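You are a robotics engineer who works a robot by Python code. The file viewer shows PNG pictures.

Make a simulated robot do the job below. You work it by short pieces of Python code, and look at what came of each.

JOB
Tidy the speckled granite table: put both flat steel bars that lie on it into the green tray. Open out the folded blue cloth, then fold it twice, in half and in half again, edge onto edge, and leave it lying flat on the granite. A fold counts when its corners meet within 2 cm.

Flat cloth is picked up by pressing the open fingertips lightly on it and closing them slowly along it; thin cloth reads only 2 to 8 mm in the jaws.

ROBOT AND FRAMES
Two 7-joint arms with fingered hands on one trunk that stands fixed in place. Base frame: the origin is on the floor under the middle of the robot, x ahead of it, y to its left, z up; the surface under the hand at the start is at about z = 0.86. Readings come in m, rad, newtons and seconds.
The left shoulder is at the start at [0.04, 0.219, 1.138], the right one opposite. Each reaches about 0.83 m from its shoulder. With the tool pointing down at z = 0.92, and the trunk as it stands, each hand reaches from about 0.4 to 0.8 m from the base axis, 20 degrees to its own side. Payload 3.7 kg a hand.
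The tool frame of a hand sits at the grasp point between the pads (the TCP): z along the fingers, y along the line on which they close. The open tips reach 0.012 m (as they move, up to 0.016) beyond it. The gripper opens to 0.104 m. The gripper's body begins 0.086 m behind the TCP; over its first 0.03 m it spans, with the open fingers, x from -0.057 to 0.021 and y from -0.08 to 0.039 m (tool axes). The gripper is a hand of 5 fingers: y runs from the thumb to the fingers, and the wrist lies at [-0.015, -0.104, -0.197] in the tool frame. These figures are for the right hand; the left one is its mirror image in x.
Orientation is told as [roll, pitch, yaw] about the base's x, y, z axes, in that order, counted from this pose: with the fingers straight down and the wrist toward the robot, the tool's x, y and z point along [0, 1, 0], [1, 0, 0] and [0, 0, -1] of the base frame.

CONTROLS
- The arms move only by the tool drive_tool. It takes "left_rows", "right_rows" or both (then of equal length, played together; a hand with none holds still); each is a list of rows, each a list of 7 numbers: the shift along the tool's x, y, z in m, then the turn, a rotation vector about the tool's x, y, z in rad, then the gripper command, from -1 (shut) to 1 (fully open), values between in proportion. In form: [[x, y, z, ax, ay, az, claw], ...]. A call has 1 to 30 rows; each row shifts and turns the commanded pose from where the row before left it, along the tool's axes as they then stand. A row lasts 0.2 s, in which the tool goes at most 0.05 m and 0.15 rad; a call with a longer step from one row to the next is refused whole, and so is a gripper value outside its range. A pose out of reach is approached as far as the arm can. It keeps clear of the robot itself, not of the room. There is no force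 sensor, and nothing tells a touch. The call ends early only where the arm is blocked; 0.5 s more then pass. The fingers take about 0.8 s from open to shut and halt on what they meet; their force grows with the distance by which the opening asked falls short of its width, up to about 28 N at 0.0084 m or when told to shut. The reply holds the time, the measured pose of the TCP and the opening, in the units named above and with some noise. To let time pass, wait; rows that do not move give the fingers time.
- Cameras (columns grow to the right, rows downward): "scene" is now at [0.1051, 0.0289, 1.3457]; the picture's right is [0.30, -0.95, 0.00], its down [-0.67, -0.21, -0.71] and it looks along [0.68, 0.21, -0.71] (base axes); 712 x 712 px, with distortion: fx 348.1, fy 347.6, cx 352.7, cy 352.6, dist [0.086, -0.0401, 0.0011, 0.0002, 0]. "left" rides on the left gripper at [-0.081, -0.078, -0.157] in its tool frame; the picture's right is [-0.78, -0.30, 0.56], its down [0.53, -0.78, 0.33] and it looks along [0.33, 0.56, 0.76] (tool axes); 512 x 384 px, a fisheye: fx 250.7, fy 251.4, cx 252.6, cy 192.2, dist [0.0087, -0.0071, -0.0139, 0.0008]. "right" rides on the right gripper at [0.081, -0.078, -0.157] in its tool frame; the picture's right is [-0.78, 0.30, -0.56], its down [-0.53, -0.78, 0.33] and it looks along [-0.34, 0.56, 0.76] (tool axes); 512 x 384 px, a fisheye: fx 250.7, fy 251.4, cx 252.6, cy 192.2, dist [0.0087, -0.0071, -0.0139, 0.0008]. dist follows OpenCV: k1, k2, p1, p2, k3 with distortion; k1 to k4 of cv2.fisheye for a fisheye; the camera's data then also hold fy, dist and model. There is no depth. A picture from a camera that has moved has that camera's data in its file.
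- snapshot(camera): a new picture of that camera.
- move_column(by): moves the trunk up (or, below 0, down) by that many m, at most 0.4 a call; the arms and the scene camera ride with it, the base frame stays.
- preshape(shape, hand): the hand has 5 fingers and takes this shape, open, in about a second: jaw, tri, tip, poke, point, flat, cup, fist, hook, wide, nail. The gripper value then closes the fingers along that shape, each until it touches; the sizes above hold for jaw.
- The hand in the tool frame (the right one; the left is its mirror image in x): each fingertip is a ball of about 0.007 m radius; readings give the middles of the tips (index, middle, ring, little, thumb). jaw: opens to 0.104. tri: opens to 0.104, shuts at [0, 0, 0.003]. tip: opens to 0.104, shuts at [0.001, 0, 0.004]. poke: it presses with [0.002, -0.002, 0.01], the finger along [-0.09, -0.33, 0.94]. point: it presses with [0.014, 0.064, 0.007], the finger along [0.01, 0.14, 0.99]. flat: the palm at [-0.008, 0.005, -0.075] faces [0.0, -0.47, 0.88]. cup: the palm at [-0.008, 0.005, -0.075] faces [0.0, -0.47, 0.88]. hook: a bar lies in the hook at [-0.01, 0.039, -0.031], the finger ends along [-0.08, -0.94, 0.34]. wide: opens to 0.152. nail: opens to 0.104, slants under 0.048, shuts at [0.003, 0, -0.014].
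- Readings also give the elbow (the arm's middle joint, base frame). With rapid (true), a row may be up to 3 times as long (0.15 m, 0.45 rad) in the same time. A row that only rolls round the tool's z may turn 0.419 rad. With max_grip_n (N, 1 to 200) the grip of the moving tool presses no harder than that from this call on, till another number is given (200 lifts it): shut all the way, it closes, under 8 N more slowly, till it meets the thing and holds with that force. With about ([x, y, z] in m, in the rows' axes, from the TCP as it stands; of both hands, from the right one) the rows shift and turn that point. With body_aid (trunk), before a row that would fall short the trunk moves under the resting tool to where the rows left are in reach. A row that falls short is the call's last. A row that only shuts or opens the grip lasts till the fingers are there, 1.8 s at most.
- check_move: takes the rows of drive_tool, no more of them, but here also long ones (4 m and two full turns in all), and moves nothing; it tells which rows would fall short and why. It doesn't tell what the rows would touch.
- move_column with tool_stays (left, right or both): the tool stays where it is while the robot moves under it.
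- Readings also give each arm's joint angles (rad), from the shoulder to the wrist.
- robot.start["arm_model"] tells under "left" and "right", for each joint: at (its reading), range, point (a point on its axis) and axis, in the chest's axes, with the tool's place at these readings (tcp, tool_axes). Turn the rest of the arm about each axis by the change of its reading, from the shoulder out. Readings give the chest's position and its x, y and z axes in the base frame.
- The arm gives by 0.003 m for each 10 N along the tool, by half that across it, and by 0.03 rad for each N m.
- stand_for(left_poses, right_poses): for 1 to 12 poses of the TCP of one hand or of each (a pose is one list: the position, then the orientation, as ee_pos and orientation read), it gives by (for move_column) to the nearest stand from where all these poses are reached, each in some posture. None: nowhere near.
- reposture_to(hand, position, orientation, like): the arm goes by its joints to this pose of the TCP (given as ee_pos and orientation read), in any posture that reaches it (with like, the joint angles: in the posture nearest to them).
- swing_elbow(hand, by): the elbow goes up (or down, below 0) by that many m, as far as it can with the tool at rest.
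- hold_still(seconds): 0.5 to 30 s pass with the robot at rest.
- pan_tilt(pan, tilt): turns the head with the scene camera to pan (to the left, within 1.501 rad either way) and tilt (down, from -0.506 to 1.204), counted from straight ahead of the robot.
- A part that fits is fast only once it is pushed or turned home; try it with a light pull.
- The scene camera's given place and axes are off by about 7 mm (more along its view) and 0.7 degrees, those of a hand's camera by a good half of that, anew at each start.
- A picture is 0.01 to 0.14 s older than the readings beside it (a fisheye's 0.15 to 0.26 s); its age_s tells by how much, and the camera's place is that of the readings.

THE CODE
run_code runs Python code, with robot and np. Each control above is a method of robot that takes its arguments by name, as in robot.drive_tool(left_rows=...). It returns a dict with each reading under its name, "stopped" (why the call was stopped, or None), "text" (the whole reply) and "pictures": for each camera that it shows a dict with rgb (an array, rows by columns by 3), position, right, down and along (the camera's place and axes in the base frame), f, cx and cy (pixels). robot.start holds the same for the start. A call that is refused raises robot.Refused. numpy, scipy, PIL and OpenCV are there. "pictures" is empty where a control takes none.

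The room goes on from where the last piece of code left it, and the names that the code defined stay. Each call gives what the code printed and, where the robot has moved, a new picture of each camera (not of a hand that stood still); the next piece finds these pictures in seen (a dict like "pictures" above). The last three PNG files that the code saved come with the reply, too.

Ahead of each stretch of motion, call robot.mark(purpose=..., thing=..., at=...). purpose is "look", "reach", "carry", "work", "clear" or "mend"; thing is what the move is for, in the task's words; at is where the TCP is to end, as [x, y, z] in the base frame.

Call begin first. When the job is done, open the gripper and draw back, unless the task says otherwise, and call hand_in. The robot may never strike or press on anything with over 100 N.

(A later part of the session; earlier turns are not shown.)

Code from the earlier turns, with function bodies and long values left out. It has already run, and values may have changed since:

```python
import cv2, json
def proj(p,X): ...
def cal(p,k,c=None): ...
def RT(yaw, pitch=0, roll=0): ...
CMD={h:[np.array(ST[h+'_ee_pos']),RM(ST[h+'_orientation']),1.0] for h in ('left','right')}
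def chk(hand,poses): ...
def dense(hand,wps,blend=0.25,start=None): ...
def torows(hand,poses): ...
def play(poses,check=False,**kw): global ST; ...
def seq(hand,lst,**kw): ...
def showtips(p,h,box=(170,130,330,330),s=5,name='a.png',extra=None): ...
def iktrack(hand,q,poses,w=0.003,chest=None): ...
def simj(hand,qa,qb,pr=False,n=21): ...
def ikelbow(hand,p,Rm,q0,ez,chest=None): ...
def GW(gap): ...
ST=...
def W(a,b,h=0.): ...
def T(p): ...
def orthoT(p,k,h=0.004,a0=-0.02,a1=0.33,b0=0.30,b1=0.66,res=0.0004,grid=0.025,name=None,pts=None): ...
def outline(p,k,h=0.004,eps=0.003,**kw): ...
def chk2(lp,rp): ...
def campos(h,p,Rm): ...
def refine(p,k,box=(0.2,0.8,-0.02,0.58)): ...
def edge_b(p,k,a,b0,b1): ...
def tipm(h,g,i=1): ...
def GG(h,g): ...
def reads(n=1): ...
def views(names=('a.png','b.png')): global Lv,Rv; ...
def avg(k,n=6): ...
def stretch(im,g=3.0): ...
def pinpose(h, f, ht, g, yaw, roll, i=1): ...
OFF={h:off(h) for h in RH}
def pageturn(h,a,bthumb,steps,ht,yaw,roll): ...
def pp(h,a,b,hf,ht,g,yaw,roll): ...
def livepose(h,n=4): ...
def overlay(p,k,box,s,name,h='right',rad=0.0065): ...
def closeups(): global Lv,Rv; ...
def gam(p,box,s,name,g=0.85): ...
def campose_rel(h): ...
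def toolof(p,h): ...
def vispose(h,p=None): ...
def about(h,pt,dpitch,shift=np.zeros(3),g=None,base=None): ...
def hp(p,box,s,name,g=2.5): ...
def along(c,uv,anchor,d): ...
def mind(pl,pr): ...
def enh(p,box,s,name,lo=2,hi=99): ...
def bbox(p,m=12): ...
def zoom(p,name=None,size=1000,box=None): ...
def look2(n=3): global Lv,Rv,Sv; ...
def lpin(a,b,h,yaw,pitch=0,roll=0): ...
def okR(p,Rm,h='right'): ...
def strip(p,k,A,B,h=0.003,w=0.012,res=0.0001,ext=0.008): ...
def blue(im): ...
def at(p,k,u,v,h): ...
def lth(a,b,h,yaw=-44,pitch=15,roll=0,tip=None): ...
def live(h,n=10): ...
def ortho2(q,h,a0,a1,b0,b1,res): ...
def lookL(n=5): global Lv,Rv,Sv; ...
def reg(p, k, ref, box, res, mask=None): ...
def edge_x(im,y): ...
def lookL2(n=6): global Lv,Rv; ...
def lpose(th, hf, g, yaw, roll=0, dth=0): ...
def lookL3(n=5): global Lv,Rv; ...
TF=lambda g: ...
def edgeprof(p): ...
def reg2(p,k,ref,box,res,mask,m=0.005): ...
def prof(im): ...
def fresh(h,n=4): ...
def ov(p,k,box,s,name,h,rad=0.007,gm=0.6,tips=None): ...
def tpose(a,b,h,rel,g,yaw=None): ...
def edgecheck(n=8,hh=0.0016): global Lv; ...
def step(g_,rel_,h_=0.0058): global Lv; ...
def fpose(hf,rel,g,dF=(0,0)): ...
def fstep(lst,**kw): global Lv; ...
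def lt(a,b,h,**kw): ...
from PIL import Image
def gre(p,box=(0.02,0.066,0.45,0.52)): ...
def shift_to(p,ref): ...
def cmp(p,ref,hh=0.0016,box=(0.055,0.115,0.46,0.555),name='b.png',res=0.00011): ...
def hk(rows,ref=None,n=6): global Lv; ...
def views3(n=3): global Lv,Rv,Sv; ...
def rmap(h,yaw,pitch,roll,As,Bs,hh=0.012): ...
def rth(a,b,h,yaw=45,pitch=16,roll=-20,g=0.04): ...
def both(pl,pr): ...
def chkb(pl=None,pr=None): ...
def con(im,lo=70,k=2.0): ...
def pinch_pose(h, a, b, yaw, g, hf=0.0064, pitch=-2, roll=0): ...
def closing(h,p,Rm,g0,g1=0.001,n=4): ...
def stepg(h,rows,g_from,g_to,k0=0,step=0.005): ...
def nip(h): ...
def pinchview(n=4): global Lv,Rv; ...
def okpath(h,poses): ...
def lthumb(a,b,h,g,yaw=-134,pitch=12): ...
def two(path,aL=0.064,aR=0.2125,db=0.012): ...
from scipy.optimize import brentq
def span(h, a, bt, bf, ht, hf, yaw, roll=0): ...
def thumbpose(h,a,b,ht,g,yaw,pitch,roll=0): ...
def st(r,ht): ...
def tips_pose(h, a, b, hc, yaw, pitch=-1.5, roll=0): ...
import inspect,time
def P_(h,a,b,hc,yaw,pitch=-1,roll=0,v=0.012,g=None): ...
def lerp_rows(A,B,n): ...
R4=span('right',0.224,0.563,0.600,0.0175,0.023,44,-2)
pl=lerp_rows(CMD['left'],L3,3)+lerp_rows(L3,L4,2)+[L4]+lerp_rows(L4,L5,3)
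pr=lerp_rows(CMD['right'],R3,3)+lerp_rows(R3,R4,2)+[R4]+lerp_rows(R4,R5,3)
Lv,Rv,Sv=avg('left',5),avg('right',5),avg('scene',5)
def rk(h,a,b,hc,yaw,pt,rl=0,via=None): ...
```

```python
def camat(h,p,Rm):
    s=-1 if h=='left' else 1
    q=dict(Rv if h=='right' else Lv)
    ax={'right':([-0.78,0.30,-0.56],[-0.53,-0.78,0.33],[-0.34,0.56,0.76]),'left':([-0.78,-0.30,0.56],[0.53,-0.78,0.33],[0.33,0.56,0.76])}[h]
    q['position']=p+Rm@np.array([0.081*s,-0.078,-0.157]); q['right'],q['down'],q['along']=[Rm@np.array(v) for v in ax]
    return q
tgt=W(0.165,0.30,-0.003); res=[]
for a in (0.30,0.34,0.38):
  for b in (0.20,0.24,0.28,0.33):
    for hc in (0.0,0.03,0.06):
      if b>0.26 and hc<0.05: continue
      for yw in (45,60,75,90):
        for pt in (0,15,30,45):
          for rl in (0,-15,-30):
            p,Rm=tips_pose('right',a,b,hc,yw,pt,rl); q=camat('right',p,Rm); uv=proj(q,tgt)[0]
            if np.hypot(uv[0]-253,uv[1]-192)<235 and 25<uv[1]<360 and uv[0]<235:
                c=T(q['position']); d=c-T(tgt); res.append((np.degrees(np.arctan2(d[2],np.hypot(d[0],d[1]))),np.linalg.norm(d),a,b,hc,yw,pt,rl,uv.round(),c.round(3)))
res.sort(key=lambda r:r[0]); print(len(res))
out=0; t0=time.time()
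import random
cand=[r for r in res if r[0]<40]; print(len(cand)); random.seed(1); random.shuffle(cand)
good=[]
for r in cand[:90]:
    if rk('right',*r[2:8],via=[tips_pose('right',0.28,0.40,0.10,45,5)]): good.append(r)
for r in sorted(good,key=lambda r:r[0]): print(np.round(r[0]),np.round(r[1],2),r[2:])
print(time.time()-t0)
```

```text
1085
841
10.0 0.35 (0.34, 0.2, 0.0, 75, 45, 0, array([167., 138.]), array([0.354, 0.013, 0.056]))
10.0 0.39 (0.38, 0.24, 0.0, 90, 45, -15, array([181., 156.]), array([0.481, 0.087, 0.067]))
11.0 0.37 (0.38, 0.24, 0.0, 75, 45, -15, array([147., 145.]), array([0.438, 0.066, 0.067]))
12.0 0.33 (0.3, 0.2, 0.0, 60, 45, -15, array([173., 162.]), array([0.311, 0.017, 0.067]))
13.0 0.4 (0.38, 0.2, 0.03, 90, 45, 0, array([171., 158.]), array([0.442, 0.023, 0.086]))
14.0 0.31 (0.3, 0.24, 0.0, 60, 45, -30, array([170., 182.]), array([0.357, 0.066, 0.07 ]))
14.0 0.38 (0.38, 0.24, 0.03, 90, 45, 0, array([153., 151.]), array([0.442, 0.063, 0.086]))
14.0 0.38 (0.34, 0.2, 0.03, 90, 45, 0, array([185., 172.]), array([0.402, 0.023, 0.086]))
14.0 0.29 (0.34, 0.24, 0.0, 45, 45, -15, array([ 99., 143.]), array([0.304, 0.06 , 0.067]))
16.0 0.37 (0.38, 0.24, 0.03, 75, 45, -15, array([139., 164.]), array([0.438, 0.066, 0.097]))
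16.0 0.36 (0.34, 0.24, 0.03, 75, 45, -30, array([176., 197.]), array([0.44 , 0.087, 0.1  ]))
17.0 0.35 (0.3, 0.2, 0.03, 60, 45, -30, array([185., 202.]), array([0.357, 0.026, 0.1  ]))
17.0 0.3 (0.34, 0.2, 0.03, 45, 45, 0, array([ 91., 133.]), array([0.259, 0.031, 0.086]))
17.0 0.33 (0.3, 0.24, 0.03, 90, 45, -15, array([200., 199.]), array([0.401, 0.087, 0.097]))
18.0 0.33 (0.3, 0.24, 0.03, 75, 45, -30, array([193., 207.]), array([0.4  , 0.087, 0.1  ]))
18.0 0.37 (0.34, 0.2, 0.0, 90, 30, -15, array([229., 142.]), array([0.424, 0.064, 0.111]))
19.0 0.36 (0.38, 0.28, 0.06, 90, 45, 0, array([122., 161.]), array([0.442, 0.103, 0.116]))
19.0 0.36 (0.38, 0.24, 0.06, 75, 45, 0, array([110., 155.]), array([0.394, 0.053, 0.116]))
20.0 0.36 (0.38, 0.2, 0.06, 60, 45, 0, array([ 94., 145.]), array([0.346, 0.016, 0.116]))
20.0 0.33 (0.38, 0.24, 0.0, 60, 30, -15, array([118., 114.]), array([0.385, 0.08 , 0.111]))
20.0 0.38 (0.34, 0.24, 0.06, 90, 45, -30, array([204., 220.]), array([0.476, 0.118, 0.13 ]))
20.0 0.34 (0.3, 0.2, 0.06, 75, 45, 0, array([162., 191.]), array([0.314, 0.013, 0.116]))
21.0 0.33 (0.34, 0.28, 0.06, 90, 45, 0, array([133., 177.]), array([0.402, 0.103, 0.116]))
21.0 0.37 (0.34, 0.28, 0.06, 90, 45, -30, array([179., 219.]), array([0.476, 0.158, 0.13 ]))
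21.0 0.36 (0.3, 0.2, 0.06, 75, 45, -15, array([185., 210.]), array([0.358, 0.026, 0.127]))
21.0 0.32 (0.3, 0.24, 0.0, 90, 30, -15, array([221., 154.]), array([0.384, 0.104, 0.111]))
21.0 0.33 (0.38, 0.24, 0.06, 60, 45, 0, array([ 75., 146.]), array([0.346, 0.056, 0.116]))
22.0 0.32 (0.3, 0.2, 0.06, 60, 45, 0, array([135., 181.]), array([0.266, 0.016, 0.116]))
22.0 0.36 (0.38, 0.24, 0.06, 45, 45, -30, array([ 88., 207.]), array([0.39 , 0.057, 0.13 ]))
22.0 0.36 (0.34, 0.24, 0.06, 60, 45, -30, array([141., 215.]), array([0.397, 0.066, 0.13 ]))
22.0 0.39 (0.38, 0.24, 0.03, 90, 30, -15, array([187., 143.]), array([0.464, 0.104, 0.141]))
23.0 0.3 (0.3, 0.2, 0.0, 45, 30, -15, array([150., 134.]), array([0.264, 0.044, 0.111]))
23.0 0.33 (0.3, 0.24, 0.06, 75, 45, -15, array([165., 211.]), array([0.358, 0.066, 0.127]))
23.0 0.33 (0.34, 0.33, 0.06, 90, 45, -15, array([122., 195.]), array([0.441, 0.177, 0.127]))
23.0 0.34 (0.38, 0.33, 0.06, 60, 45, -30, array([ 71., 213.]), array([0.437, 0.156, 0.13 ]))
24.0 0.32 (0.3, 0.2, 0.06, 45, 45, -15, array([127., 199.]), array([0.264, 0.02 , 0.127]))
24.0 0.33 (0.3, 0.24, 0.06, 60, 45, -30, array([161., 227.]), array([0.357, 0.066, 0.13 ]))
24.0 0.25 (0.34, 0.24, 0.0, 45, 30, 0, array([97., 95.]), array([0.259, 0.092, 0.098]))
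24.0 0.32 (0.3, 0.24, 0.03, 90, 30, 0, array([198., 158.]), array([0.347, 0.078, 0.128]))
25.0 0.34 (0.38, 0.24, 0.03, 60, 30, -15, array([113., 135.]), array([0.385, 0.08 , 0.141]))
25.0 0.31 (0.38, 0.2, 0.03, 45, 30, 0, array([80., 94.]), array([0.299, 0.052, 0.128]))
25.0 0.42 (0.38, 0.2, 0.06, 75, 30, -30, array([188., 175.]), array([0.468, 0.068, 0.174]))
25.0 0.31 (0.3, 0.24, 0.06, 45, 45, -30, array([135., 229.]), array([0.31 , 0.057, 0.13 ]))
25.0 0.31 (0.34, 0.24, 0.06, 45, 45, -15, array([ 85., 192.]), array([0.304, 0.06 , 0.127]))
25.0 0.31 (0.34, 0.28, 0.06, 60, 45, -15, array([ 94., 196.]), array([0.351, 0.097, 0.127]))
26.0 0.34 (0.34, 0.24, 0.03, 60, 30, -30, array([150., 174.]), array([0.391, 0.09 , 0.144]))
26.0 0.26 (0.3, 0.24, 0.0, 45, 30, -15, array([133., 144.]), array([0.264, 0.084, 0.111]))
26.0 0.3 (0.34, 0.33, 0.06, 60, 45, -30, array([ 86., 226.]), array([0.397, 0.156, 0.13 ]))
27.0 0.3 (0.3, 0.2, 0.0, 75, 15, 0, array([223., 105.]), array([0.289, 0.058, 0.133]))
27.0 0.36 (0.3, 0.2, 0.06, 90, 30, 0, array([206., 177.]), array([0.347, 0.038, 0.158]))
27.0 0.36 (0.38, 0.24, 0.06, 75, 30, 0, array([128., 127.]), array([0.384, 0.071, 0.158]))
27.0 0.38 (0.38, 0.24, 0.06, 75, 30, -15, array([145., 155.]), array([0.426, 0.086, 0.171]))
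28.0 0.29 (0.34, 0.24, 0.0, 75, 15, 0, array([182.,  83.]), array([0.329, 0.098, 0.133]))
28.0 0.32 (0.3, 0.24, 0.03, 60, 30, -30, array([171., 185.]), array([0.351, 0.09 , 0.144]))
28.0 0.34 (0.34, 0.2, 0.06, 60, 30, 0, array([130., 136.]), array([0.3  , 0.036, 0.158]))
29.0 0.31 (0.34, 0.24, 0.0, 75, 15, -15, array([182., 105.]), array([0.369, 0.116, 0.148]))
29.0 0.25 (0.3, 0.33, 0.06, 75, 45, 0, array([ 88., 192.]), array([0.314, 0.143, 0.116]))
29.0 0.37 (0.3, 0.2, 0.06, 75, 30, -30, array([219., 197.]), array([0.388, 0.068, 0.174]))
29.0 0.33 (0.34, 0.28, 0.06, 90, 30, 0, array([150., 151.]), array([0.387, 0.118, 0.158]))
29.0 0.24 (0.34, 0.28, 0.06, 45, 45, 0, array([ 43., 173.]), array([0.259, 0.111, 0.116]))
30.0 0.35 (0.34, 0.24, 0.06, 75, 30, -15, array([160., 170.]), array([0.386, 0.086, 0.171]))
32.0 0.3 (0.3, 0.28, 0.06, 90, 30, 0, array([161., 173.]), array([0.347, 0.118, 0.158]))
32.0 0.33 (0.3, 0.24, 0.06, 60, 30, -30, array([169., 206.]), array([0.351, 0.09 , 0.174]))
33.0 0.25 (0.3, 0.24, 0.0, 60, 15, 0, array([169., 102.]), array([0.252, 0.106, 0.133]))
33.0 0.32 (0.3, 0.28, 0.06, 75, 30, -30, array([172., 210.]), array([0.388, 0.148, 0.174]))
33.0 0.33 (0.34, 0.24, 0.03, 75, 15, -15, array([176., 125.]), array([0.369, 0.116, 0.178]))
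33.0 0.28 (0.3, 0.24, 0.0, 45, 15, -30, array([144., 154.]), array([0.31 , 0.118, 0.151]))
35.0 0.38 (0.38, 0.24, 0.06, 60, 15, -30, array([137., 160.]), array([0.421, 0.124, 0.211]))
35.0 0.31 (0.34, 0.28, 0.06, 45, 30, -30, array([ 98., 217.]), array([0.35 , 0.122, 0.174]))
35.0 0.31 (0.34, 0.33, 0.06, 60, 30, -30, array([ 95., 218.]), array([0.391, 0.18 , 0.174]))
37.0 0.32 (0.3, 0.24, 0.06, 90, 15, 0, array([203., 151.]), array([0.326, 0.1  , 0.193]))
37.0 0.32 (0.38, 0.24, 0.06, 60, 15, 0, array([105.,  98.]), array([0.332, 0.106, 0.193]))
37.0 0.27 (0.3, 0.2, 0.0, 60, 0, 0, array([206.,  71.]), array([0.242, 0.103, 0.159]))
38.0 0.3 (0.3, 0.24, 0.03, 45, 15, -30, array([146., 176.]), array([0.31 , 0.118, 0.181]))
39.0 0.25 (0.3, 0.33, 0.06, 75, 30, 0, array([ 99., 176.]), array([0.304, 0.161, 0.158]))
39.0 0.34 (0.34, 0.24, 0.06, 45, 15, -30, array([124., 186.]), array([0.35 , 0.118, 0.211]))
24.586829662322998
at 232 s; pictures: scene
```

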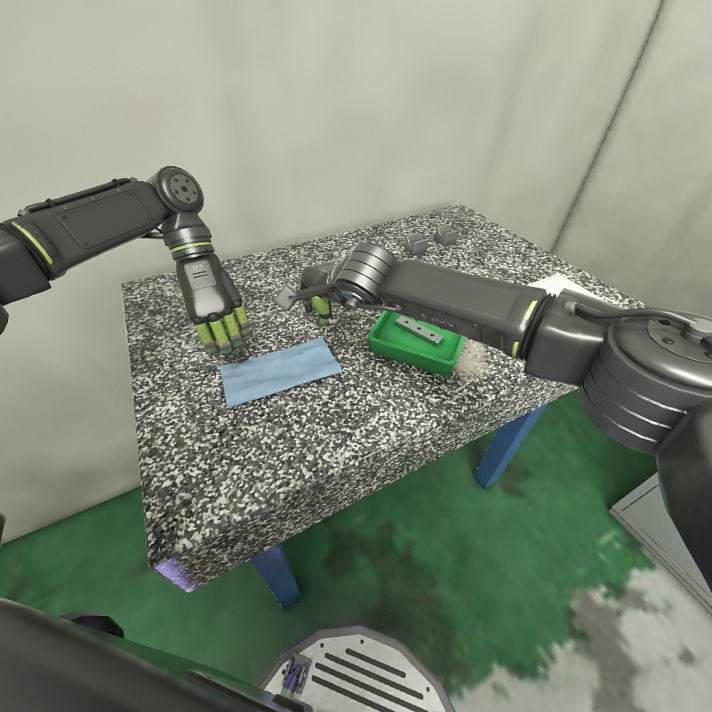

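```python
def lpose(ca,cb,yaw,g,ht,hf,roll=4,tips=None):
    # left hand: middle between thumb tip and index/middle tips over (ca,cb); tip heights ht (thumb), hf (index/middle)
    tt,tf=(tipm('left',g,4),(tipm('left',g,0)+tipm('left',g,1))/2) if tips is None else (tips[4],(tips[0]+tips[1])/2)
    pt=brentq(lambda p:(RT(yaw,p,roll)@(tt-tf))[2]-(ht-hf),-70,70); Rm=RT(yaw,pt,roll)
    m=(tt+tf)/2; return (W(ca,cb,(ht+hf)/2)-Rm@m-OFF['left'],Rm,GW(g))
GP=0.105
Hv=lpose(0.142,0.531,-49.2,GP,0.040,0.038)
wl=[(CMD['left'][0]+np.array([0,0,0.012]),None,None,0.02),(Hv[0]+np.array([0,0,0.02]),Hv[1],Hv[2],0.035),(Hv[0],Hv[1],Hv[2],0.02)]
wr=[P_('right',0.25,0.48,0.10,45,10,-3,0.035),P_('right',0.29,0.33,0.07,55,35,-5,0.04),P_('right',0.30,0.26,0.02,60,45,-5,0.03)]
nl,fl=dense('left',wl); nr,fr=dense('right',wr); print(nl,nr); n=max(nl,nr); pl,pr=fl(n),fr(n)
print(chkb(pl,pr),mind(pl,pr))
def slide(c0,y0,c1,y1,n,g,ht,hf,tips=None):
    out=[]
    for k in range(1,n+1):
        s=k/n; s=s*s*(3-2*s)*0.6+0.4*s; u=min(1,s/0.9)
        out.append(lpose(c0[0]+(c1[0]-c0[0])*s,c0[1]+(c1[1]-c0[1])*s,y0+(y1-y0)*u,g,ht,hf,tips=tips))
    return out
sl=slide((0.142,0.531),-49.2,(0.125,0.384),-135,16,GP,0.0085,0.0065)
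print(chkb(pl+sl,pr+[pr[-1]]*len(sl)),mind(sl,[pr[-1]]*len(sl)))
```

```text
15 11
True 0.1427505781715154
True 0.1911143022417897
at 232 s; pictures: scene
```

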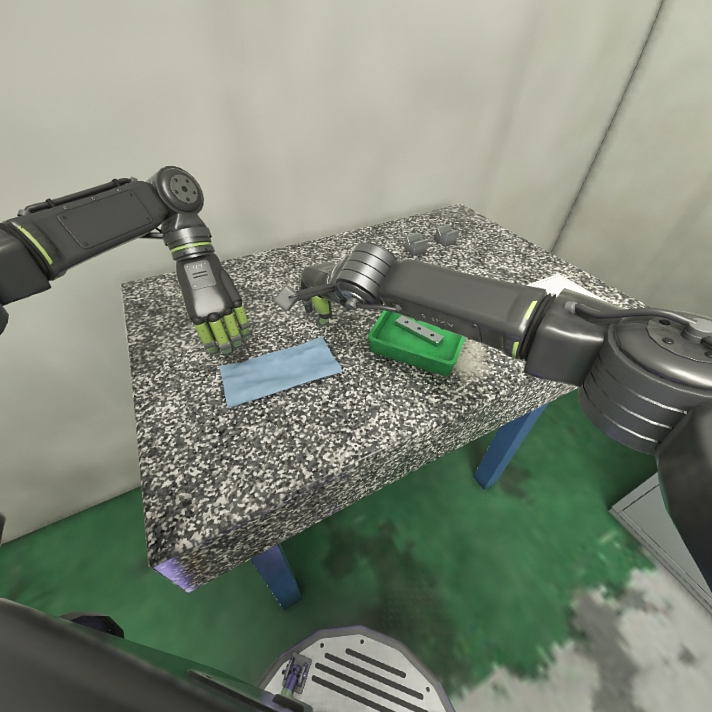

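```python
robot.mark(purpose='reach',thing='blue cloth (folded strip)',at=[float(v) for v in pl[-1][0]])
play({'left':pl,'right':pr})
time.sleep(0.5); mL,s,Lv=live('left',5); Rv,Sv=avg('right',5),avg('scene',4)
print(np.round(mL,1)); print(np.round(np.array(ST['left_fingertips'])*1000,1).tolist())
orthoT(Lv,'left',0.004,0.0,0.275,0.43,0.62,0.0003,name='a.png',pts=mL/1000); zoom(Rv,'b.png',1100);
```

```text
left pos [0.4742, 0.2721, 0.9016] err mm [-0.1 -1.  -0. ] rot [ 0.003  0.    -0.004] gap 0.1048 q [1.58, 1.208, -1.703, 1.775, 1.843, -0.864, -0.394] elbow [0.1716, 0.51, 1.136]
right pos [0.3956, -0.0302, 0.8814] err mm [0.8 0.9 0.9] rot [ 0.004 -0.    -0.002] gap 0.023 q [0.747, 1.012, -1.312, 2.108, -2.779, -0.042, -2.47] elbow [0.17, -0.4781, 1.0062]
stopped None clock 235.9 chest [0.0012, -0.0004, 1.1373]
[[201.5 518.8  38. ]
 [201.3 536.   36.2]
 [204.3 552.7  39.7]
 [204.2 568.4  58. ]
 [ 82.2 533.7  41.9]]
[[-5.6, 59.8, 3.7], [11.6, 58.3, 4.4], [28.2, 60.0, -0.2], [42.6, 58.5, -19.5], [0.0, -60.3, 0.5]]
at 236 s; pictures: scene, right, left, a.png, b.png
```

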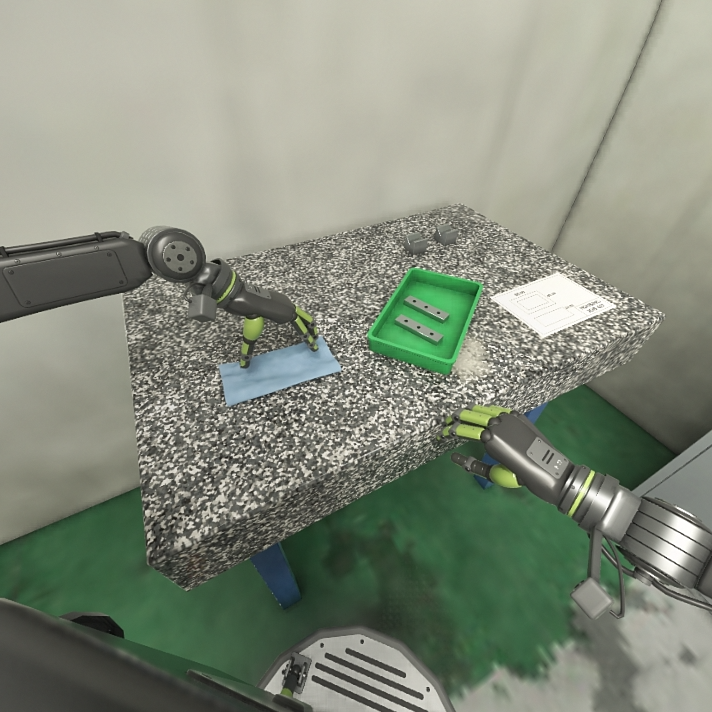

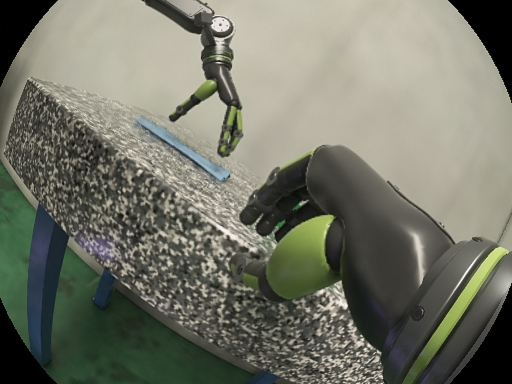

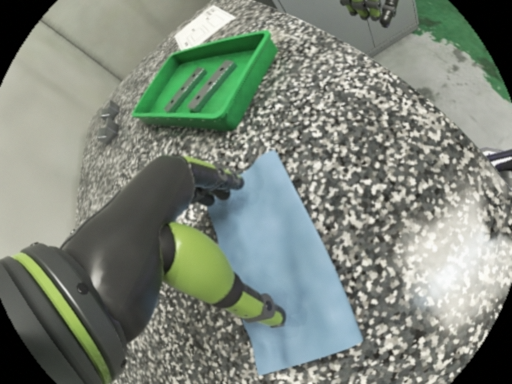

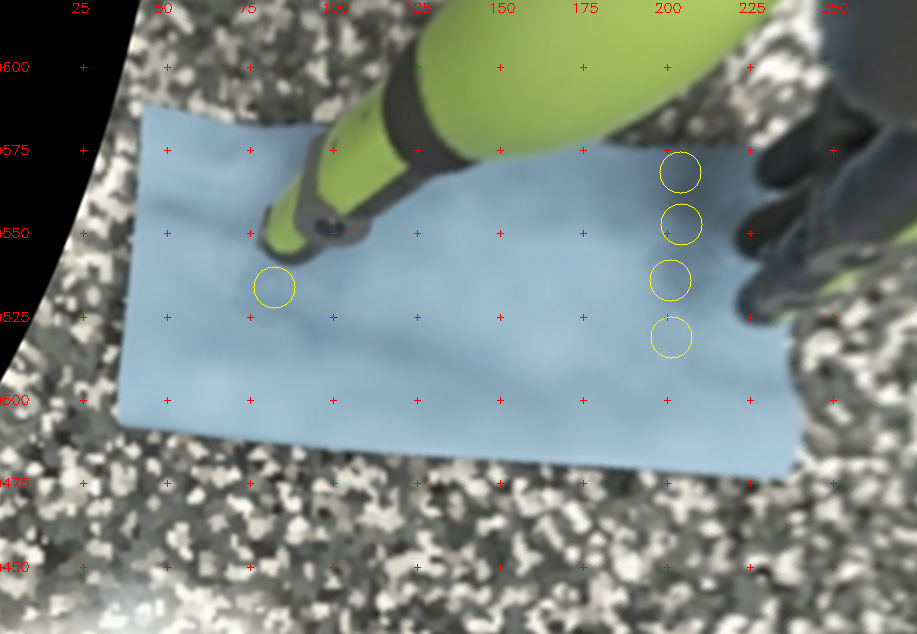

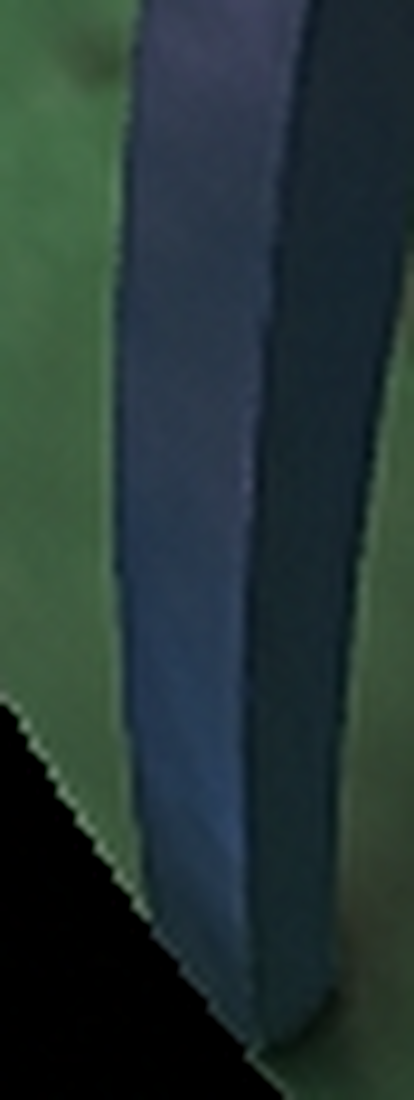

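```python
def level(p,k,tg,w=0.16,hh=0.08,px=1100,name=None,marks=None,gam=0.8):
    q=cal(p,k); c=np.array(q['position']); d=tg-c; d/=np.linalg.norm(d); r=np.cross(d,[0,0,1.]); r/=np.linalg.norm(r); u=np.cross(r,d)
    res=w/px; xs=np.arange(-w/2,w/2,res); ys=np.arange(hh/2,-hh/2,-res); Y_,X_=np.meshgrid(ys,xs,indexing='ij')
    X=tg+X_.reshape(-1,1)*r+Y_.reshape(-1,1)*u
    uv=proj(q,X).astype(np.float32).reshape(X_.shape+(2,)); im=cv2.remap(q['rgb'],uv[...,0],uv[...,1],cv2.INTER_LANCZOS4)
    im=np.clip(255*(im/255.)**gam,0,255).astype(np.uint8)
    for m in (marks or []):
        v=W(*m)-c; v=v*((tg-c)@d)/(v@d)+c-tg; cv2.drawMarker(im,(int((v@r+w/2)/res),int((hh/2-v@u)/res)),(255,0,0),cv2.MARKER_CROSS,8,1)
    if name: Image.fromarray(im).save(name)
    return im
Rv=avg('right',10)
level(Rv,'right',W(0.15,0.51,0.01),0.28,0.10,name='a.png'); level(Rv,'right',W(0.22,0.51,0.005),0.09,0.06,name='b.png',marks=[(0.237,0.476,0),(0.237,0.55,0),(0.237,0.57,0),(0.237,0.55,0.01)]);
```

```text
at 236 s; pictures: a.png, b.png
```

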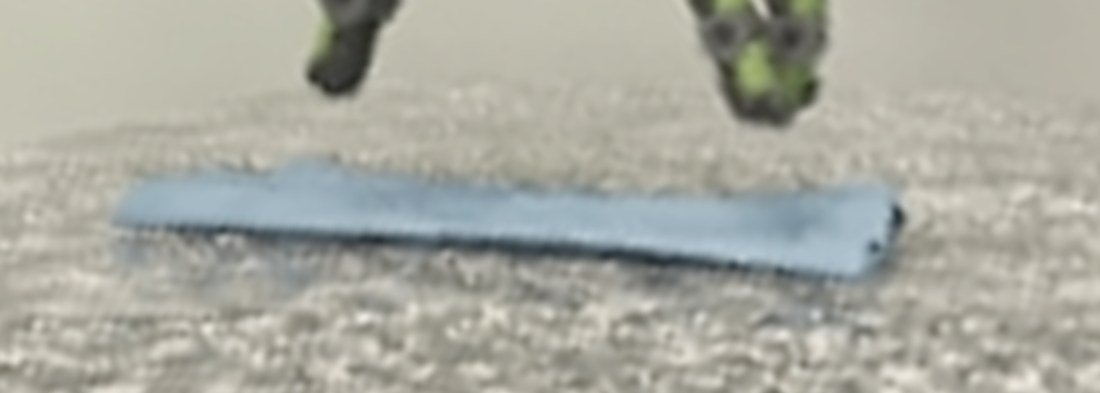

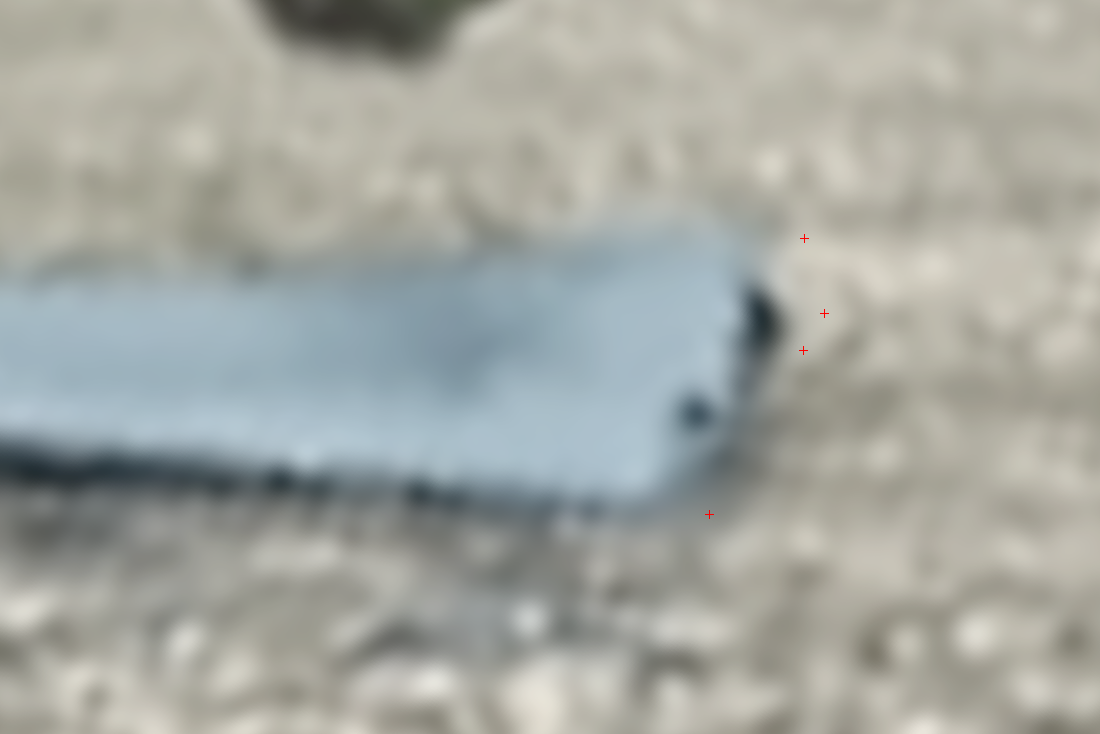

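```python
TL=np.array(ST['left_fingertips'])
C0=(0.141,0.531)
Pz=lpose(*C0,-49.2,GP,0.0088,0.0068,tips=TL)
P1_=lpose(*C0,-49.2,GP,0.018,0.016,tips=TL)
pl=lerp_rows(CMD['left'],P1_,2)+lerp_rows(P1_,Pz,2)
robot.mark(purpose='reach',thing='blue cloth (folded strip)',at=[float(v) for v in Pz[0]])
play({'left':pl})
mL,s,Lv=fresh('left',6); print(np.round(mL,1),s.max()); print(np.round(np.array(ST['left_fingertips'])*1000,1).tolist())
Rv=avg('right',6)
orthoT(Lv,'left',0.004,0.0,0.275,0.43,0.62,0.0003,name='a.png',pts=mL/1000); level(Rv,'right',W(0.15,0.51,0.01),0.28,0.10,name='b.png');
```

```text
left pos [0.4741, 0.2727, 0.8713] err mm [ 0.5 -0.6  1.9] rot [ 0.001 -0.005 -0.001] gap 0.1047 q [1.499, 1.21, -1.71, 1.763, 1.843, -0.771, -0.449] elbow [0.1694, 0.509, 1.1252]
stopped None clock 237.2 chest [0.0009, 0.0009, 1.1371]
[[201.7 516.9   8.9]
 [201.5 534.1   7. ]
 [204.5 550.8  10.6]
 [203.9 566.5  28.9]
 [ 82.3 532.    9.6]] 1.1102230246251565e-13
[[-5.6, 59.8, 3.7], [11.6, 58.3, 4.4], [28.2, 60.0, -0.2], [42.6, 58.5, -19.5], [0.0, -60.3, 0.5]]
at 237 s; pictures: scene, left, a.png, b.png
```

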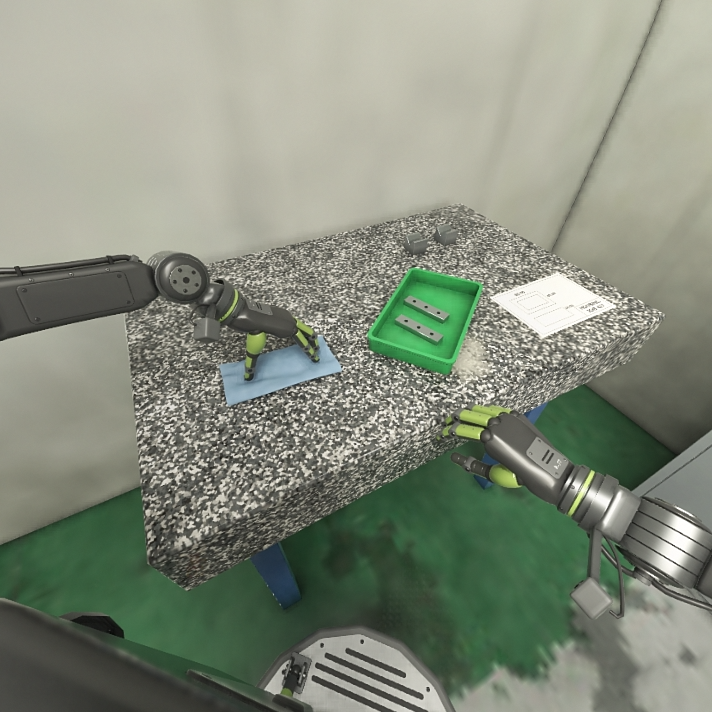

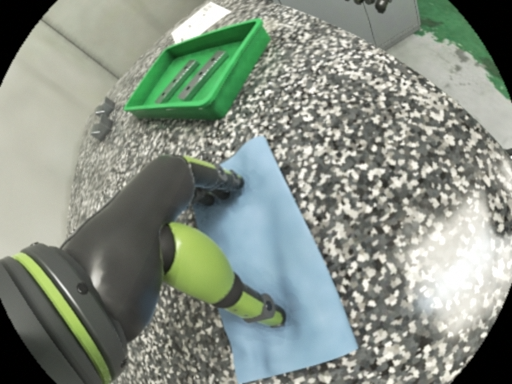

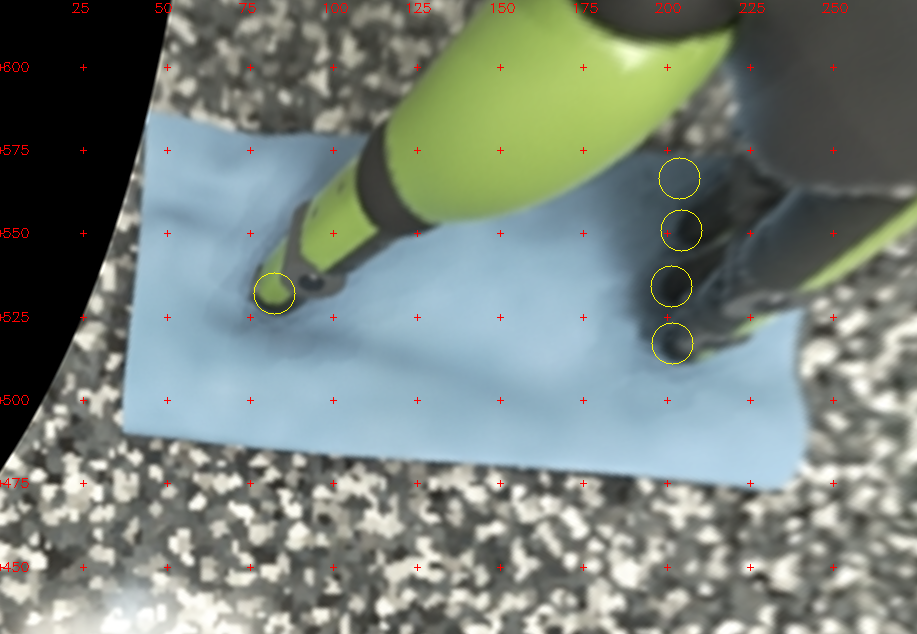

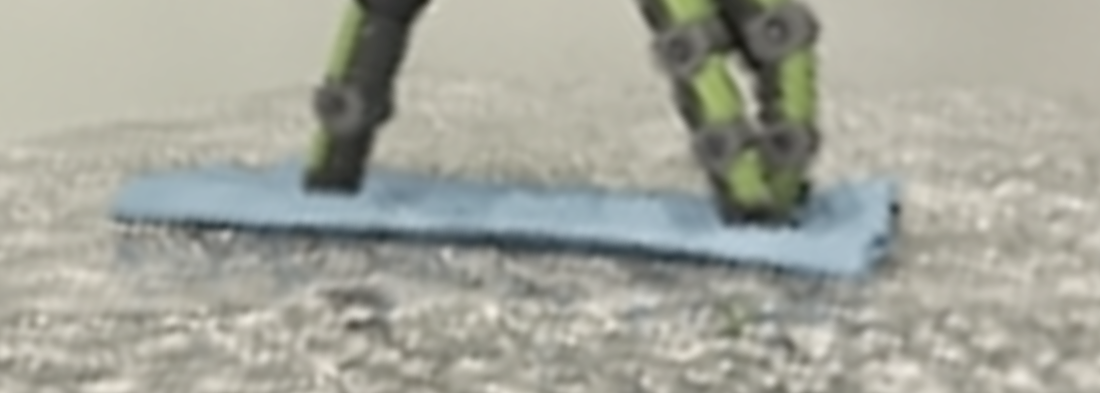

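```python
C1=(0.125,0.384)
sl=slide(C0,-49.2,C1,-135,18,GP,0.0080,0.0066,tips=TL)
print(chkb(sl,[tuple(CMD['right'])]*len(sl)))
Lv0=Lv
robot.mark(purpose='carry',thing='blue cloth: slide its end to the table edge for the second fold',at=[float(v) for v in sl[-1][0]])
play({'left':sl[:6]})
mL,s,Lv=fresh('left',5); print(np.round(mL,1)); print(np.round(np.array(ST['left_fingertips'])*1000,1).tolist())
Rv=avg('right',6)
box=(180,120,380,384)
Image.fromarray(np.hstack([zoom(Lv0,None,800,box),zoom(Lv,None,800,box)])).save('a.png'); level(Rv,'right',W(0.14,0.48,0.01),0.28,0.10,name='b.png');
```

```text
True
left pos [0.4407, 0.2479, 0.8713] err mm [0.9 1.  2.4] rot [ 0.001 -0.003 -0.003] gap 0.1043 q [1.436, 1.14, -1.634, 1.7, 2.079, -1.004, -0.974] elbow [0.1914, 0.4995, 1.122]
stopped None clock 238.9 chest [0.0013, 0.0008, 1.1406]
[[183.9 451.    8.6]
 [193.6 465.7   6.9]
 [202.  479.8  10.3]
 [208.7 494.   28.5]
 [ 85.4 519.6   7.1]]
[[-5.6, 59.8, 3.7], [12.1, 60.3, 4.3], [28.2, 60.0, -0.2], [42.6, 58.5, -19.5], [0.5, -60.1, 2.5]]
at 239 s; pictures: scene, left, a.png, b.png
```

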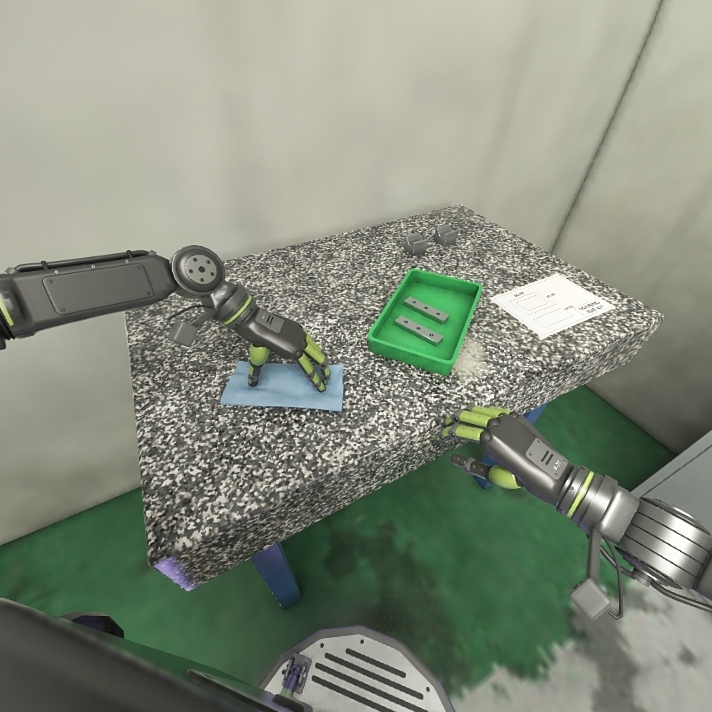

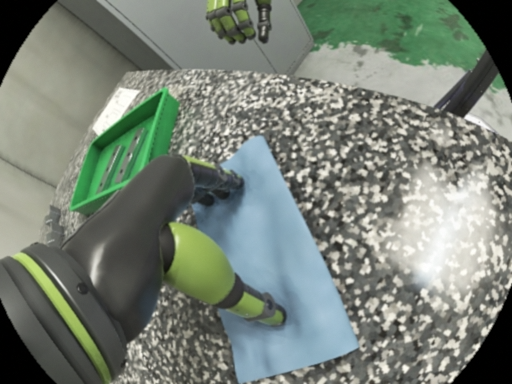

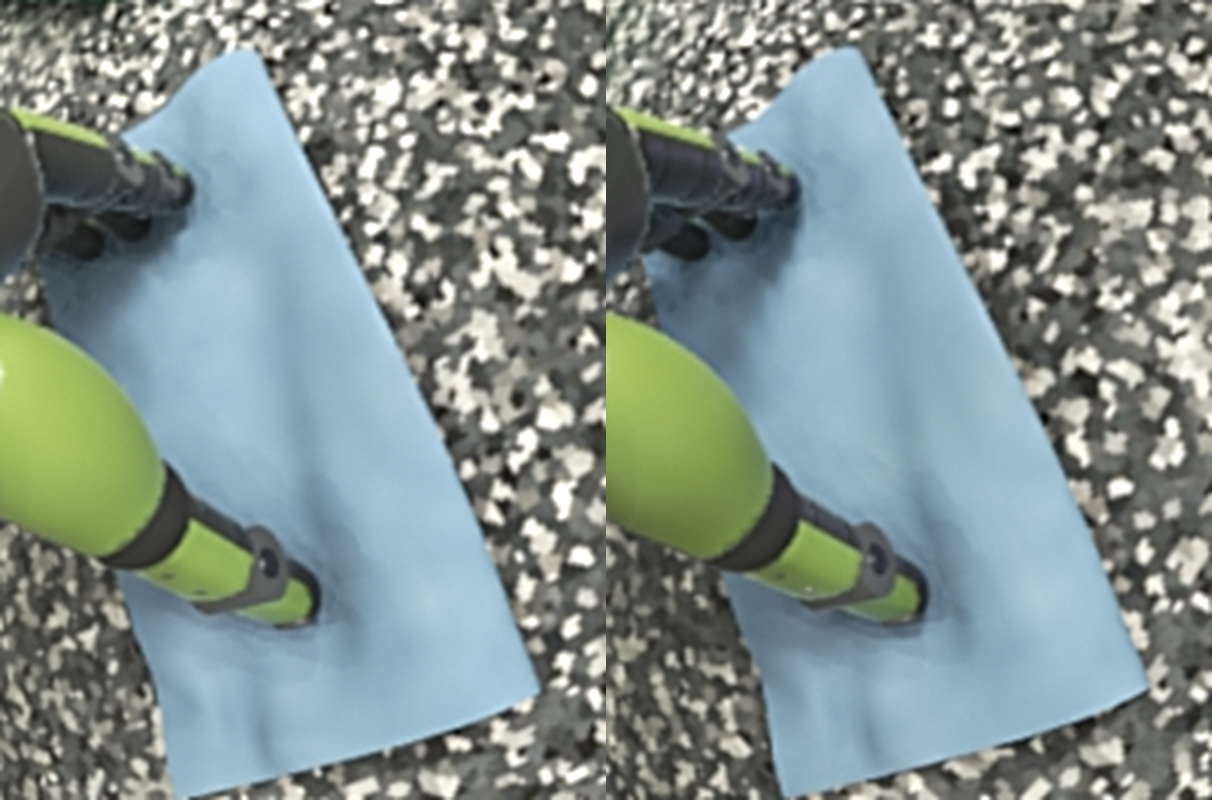

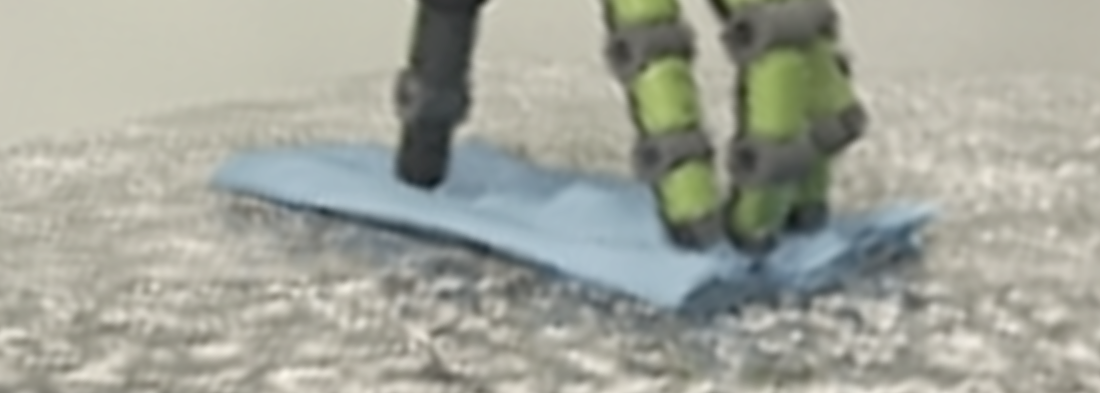

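```python
orthoT(Lv,'left',0.0,0.0,0.275,0.27,0.58,0.0003,name='a.png',pts=mL/1000)
level(Rv,'right',W(0.17,0.314,0.0),0.16,0.08,name='b.png',marks=[(0.13,0.314,0),(0.17,0.314,0),(0.21,0.314,0)]);level(Rv,'right',W(0.215,0.46,0.005),0.12,0.05,name='c.png');
```

```text
at 239 s; pictures: a.png, b.png, c.png
```

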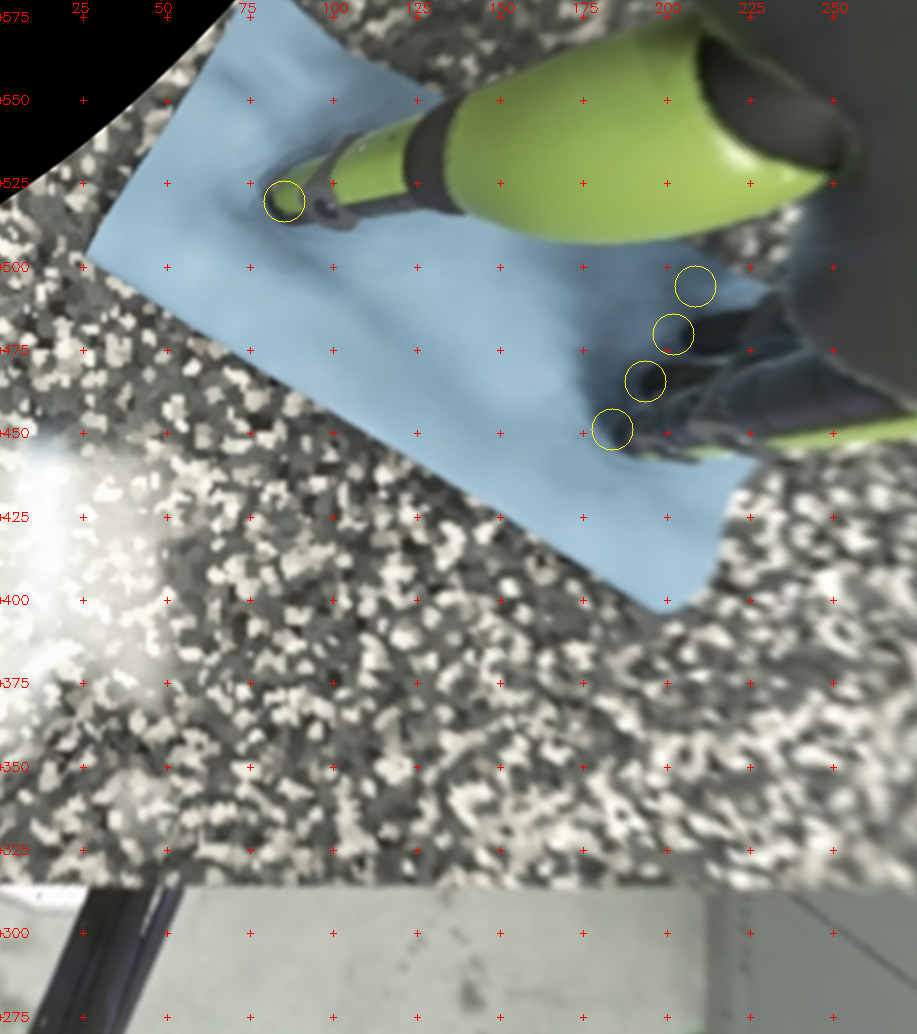

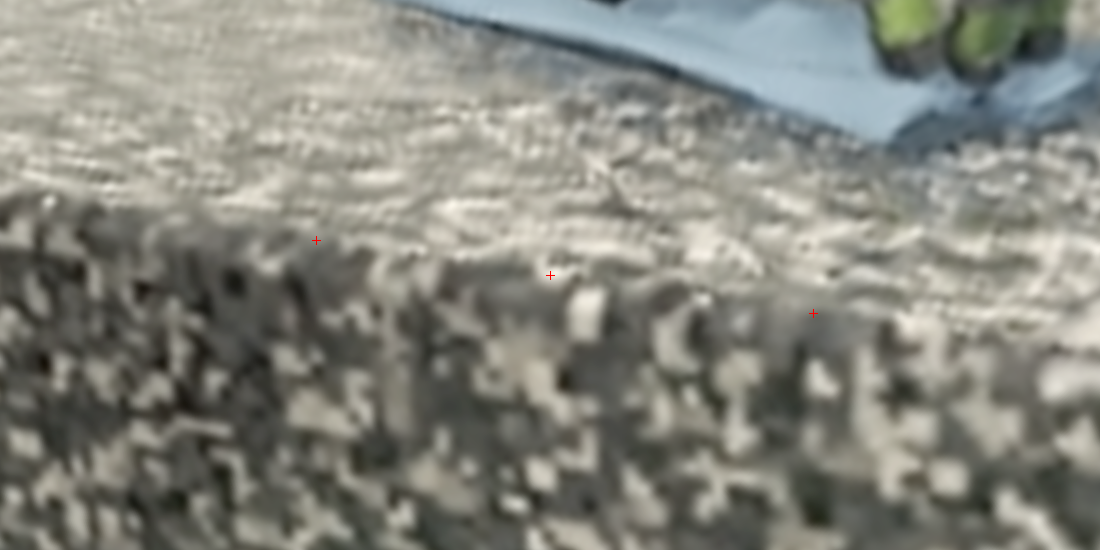

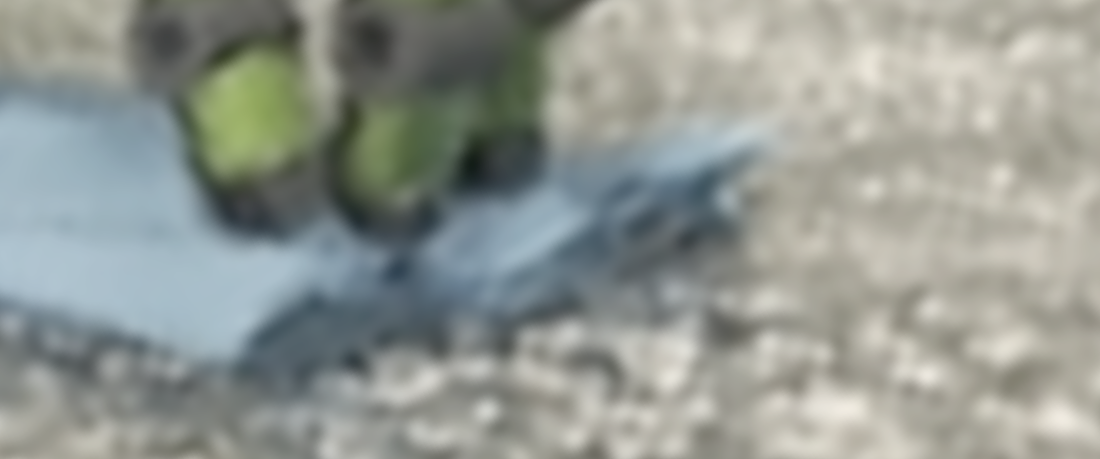

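```python
play({'left':sl[6:]})
mL,s,Lv=fresh('left',5); print(np.round(mL,1)); print(np.round(np.array(ST['left_fingertips'])*1000,1).tolist())
Rv=avg('right',8); Sv=avg('scene',4)
orthoT(Lv,'left',0.004,0.02,0.25,0.26,0.52,0.0003,name='a.png',pts=mL/1000)
level(Rv,'right',W(0.135,0.295,0.0),0.13,0.07,name='b.png'); orthoT(Sv,'scene',0.004,0.02,0.25,0.26,0.52,0.0003,name='c.png');
```

```text
left pos [0.3581, 0.1832, 0.8709] err mm [0.4 0.7 2. ] rot [-0.003  0.    -0.004] gap 0.0979 q [1.456, 0.88, -1.644, 1.756, 2.143, -1.45, -1.545] elbow [0.2545, 0.4526, 1.1104]
stopped None clock 241.8 chest [0.0015, 0.0003, 1.1371]
[[116.7 322.3   8.3]
 [133.2 321.7   5.8]
 [150.7 321.9   9.9]
 [166.4 323.7  28.1]
 [123.1 442.1   8.6]]
[[-5.6, 59.8, 3.7], [11.1, 60.2, 5.1], [28.2, 60.0, -0.2], [42.6, 58.5, -19.5], [-0.3, -60.0, 0.5]]
at 242 s; pictures: scene, left, a.png, b.png, c.png
```

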